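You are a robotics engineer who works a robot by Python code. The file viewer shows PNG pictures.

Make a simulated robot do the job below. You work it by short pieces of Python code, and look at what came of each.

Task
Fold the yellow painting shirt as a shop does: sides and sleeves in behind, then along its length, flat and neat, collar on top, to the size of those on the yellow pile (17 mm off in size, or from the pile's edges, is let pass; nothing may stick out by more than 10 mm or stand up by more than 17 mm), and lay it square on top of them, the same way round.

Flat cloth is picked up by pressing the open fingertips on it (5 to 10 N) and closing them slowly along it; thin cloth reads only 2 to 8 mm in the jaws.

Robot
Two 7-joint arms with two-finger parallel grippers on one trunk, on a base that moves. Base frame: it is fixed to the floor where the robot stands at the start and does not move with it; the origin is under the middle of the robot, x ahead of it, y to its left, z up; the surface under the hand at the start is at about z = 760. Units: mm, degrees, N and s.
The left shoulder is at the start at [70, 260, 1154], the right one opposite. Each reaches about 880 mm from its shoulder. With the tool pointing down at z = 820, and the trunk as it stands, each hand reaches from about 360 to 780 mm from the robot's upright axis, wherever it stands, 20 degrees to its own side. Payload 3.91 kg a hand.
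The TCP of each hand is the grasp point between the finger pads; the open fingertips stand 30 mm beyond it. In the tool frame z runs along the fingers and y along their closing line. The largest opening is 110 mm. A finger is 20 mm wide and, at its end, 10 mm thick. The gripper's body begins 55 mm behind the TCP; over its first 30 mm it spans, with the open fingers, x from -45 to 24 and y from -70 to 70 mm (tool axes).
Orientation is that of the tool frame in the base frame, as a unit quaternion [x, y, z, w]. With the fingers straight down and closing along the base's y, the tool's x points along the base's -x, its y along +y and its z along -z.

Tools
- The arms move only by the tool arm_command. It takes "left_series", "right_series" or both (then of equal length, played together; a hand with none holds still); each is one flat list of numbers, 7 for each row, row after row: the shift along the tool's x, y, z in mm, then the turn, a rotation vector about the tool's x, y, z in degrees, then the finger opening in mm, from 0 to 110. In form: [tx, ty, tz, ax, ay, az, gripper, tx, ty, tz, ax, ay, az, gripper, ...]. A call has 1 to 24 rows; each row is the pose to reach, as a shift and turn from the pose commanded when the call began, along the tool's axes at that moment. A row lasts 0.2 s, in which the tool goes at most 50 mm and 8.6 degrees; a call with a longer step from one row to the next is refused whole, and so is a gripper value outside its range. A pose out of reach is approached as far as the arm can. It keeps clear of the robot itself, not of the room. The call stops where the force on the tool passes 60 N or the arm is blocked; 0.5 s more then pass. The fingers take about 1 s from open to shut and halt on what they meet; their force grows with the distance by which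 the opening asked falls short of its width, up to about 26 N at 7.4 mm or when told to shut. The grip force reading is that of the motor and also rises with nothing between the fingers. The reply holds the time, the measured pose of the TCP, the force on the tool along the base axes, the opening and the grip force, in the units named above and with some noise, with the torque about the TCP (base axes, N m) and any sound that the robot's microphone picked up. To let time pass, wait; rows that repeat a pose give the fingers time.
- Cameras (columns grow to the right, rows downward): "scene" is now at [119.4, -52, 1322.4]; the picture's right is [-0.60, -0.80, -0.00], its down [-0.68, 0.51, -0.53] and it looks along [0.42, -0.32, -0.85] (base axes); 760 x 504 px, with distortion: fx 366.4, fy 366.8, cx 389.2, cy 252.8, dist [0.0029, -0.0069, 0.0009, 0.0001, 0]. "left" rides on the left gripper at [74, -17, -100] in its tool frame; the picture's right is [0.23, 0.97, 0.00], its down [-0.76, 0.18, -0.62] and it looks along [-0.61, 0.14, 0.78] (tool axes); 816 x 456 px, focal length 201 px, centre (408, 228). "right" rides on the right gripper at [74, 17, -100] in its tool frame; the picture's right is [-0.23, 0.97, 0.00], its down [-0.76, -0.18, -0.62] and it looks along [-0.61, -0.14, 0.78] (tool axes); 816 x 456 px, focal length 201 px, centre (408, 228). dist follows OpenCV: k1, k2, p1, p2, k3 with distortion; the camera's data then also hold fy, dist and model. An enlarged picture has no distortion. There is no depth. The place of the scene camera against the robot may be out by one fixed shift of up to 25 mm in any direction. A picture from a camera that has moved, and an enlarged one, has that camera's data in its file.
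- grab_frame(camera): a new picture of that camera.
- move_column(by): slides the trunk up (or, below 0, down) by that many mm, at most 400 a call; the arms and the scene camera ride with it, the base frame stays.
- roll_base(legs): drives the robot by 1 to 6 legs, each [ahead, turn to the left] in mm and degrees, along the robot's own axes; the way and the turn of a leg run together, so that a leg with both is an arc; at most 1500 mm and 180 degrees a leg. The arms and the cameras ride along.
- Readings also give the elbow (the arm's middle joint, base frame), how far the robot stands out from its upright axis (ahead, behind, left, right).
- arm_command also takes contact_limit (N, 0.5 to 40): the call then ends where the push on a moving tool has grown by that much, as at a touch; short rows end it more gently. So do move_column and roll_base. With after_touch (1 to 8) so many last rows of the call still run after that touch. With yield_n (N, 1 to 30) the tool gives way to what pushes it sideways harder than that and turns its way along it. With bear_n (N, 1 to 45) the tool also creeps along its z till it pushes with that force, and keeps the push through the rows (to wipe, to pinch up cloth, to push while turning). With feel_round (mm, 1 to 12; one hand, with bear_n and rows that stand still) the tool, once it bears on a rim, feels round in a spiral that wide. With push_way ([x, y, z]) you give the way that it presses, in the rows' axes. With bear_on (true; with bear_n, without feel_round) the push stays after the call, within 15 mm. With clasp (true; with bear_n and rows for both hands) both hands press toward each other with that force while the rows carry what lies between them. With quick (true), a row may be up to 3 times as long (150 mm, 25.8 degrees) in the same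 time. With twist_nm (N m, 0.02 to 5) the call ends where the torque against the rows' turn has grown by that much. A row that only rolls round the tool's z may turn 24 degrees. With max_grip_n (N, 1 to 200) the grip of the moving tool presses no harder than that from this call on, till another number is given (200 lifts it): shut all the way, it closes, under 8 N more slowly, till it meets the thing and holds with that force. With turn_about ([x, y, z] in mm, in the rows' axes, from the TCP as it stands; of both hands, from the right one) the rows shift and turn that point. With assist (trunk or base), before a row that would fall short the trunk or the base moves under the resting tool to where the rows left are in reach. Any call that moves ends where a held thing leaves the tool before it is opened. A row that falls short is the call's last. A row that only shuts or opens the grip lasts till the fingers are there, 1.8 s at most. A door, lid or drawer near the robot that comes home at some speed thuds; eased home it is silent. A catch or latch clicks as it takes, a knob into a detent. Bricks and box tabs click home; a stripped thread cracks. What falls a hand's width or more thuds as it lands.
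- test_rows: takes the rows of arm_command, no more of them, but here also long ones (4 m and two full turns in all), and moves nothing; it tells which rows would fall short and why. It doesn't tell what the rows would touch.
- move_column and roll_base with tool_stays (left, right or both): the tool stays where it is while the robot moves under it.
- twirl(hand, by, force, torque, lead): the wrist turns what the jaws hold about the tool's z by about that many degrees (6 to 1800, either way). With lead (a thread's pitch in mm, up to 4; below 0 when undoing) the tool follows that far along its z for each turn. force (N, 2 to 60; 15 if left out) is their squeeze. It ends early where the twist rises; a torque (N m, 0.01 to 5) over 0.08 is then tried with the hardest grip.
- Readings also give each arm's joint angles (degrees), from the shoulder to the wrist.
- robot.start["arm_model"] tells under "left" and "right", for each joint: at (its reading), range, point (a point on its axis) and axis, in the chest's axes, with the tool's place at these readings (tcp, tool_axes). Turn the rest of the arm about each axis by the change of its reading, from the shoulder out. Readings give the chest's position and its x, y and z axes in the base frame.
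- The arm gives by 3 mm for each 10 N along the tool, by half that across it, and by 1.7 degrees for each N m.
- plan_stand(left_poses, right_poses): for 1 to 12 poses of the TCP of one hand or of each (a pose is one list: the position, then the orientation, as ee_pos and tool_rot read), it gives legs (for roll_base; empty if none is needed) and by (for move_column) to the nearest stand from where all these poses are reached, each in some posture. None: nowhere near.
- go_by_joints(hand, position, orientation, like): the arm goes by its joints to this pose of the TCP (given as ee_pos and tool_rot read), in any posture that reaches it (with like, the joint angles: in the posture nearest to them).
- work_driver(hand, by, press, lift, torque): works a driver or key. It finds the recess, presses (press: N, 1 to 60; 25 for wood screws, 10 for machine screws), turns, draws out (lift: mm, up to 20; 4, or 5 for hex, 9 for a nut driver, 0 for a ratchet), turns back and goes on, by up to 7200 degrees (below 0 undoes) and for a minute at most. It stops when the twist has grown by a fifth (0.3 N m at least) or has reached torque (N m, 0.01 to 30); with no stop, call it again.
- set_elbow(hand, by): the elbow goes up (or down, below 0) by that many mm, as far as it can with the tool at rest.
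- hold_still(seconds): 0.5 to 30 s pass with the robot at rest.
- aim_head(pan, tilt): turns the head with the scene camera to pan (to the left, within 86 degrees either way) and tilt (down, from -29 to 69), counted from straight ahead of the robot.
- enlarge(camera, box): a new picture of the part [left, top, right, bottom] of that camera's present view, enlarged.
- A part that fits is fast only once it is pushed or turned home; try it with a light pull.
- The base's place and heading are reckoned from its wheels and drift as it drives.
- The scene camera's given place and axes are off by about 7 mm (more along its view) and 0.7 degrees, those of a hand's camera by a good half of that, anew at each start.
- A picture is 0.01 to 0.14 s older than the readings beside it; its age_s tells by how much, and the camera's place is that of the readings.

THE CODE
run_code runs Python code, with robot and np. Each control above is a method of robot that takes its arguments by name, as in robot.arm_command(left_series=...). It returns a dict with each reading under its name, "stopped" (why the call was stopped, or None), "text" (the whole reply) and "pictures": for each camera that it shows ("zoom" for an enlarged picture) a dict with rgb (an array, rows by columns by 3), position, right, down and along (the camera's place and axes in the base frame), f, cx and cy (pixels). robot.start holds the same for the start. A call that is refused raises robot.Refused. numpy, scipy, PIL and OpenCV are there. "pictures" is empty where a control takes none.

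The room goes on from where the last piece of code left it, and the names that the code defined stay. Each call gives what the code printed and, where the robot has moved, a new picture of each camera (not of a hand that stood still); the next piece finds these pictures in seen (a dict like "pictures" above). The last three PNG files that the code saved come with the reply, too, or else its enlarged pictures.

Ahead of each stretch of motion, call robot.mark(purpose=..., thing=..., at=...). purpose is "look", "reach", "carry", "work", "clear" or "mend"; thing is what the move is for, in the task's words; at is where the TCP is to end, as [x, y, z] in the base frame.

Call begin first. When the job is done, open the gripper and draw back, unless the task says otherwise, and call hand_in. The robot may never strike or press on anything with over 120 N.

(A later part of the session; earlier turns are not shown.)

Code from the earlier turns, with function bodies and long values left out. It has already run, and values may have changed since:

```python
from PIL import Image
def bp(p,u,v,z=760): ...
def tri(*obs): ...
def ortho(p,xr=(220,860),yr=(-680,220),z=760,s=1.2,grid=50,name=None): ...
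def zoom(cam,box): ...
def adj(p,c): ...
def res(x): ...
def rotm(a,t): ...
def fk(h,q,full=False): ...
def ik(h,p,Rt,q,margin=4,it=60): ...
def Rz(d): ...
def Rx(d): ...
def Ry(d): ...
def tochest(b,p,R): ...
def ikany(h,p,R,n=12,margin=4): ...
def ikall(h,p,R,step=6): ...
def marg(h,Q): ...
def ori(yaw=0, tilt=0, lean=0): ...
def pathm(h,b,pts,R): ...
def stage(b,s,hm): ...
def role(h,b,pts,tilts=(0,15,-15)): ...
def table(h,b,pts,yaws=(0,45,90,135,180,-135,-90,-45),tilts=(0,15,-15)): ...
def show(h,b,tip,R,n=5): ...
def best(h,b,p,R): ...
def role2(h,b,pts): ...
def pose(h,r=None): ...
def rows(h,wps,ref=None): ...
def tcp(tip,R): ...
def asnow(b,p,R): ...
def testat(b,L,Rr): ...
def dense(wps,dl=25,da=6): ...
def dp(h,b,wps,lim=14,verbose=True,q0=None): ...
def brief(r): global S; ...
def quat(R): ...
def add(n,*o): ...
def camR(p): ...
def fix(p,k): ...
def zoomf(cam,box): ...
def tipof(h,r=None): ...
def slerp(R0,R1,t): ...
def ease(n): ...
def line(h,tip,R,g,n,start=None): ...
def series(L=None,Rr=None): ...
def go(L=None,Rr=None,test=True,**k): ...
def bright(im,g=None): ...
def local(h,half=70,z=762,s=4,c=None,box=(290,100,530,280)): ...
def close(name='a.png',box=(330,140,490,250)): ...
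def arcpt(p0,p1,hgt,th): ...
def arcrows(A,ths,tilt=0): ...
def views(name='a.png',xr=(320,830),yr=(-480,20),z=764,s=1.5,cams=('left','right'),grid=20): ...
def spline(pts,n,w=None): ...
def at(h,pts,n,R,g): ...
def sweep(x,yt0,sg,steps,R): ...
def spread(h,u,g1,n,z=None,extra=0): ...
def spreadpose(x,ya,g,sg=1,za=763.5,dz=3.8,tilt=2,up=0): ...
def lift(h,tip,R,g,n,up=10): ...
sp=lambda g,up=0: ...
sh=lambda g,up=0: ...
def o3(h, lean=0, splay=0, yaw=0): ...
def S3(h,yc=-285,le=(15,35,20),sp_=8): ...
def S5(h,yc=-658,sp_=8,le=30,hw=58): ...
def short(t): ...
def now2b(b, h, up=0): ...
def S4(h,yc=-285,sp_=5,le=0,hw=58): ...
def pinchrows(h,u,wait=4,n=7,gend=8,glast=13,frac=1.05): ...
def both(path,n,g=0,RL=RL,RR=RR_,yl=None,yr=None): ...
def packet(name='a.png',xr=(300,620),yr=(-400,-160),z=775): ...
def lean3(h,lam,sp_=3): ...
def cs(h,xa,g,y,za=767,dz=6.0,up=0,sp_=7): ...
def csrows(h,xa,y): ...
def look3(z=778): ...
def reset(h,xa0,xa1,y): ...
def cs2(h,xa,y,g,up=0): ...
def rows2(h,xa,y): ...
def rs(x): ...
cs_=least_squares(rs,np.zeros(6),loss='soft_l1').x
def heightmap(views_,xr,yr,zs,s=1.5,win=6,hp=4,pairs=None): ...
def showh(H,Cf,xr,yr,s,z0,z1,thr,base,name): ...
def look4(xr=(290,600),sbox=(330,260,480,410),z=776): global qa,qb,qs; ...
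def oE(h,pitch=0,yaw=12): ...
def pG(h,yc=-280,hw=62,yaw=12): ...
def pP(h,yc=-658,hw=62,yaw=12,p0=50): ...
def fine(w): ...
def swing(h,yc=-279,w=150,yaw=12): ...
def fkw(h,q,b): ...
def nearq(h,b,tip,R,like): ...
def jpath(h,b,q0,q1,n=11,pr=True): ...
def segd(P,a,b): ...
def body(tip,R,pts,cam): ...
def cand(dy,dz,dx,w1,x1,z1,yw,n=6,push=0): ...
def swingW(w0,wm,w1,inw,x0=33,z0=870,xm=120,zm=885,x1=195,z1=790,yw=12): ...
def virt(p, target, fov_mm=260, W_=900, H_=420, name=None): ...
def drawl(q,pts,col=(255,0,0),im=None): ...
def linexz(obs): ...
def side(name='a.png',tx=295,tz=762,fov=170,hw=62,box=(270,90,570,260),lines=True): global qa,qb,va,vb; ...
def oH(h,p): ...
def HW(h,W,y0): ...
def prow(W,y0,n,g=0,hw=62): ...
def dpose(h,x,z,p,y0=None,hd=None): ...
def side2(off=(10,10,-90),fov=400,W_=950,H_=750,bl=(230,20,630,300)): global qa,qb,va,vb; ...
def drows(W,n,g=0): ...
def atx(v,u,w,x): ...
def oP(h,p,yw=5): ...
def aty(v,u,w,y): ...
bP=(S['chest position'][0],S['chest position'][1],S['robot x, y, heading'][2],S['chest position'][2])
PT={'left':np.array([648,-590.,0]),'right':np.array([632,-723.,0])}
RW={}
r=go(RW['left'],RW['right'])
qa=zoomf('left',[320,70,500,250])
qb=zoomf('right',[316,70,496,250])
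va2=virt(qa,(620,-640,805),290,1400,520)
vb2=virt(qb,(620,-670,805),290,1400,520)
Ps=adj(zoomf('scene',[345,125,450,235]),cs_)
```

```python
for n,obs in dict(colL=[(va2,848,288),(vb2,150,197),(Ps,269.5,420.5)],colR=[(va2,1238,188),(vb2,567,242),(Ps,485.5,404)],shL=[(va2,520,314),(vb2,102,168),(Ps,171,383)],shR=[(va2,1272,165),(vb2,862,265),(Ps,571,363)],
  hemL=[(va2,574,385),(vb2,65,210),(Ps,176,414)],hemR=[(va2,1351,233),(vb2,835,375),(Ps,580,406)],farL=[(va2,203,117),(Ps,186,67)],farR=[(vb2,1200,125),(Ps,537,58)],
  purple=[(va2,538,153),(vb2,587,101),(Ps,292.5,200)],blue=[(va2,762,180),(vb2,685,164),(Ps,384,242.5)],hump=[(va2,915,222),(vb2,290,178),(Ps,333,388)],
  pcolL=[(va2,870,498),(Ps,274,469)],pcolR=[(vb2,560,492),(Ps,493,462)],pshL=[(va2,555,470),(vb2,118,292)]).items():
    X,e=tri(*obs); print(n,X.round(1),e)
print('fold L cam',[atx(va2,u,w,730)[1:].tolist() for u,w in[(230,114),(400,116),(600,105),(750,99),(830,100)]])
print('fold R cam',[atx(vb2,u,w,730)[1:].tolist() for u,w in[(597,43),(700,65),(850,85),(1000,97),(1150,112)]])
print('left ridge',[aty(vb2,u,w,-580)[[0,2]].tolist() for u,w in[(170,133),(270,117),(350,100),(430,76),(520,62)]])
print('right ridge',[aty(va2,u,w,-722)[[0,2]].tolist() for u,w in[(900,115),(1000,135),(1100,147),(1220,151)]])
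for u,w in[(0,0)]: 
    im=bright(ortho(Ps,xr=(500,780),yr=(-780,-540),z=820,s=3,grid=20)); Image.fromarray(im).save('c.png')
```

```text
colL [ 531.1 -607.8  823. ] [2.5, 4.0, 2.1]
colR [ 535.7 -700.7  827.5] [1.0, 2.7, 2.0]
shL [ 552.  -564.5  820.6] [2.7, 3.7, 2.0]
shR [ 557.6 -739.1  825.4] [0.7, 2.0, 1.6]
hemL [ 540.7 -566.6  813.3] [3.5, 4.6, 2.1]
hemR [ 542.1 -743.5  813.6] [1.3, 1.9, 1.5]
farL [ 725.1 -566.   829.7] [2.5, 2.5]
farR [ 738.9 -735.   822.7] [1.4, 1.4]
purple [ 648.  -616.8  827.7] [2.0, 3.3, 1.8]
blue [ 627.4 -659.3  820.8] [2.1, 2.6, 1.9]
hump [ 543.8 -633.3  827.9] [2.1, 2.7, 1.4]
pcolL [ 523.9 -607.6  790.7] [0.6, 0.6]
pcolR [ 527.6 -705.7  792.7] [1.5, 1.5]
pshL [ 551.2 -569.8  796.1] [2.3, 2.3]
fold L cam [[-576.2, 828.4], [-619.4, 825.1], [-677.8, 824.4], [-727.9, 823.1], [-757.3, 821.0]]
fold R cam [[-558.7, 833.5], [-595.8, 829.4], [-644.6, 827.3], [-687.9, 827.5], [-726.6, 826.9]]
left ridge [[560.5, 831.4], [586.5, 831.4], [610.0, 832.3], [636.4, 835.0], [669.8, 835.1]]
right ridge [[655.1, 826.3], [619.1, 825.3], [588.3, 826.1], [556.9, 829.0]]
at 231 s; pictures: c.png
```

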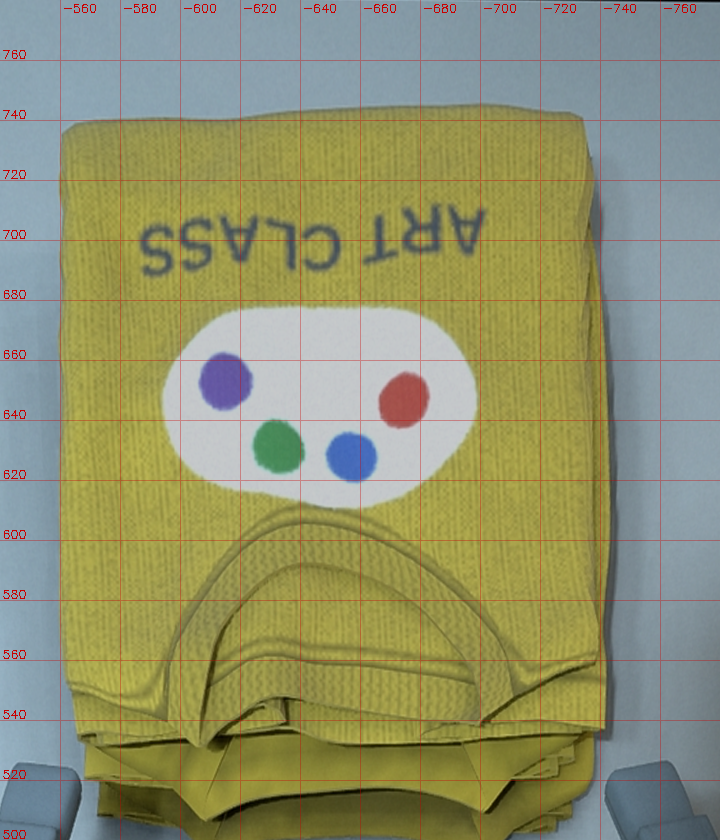

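Request:
hand_in()

```text
Handed in.
```

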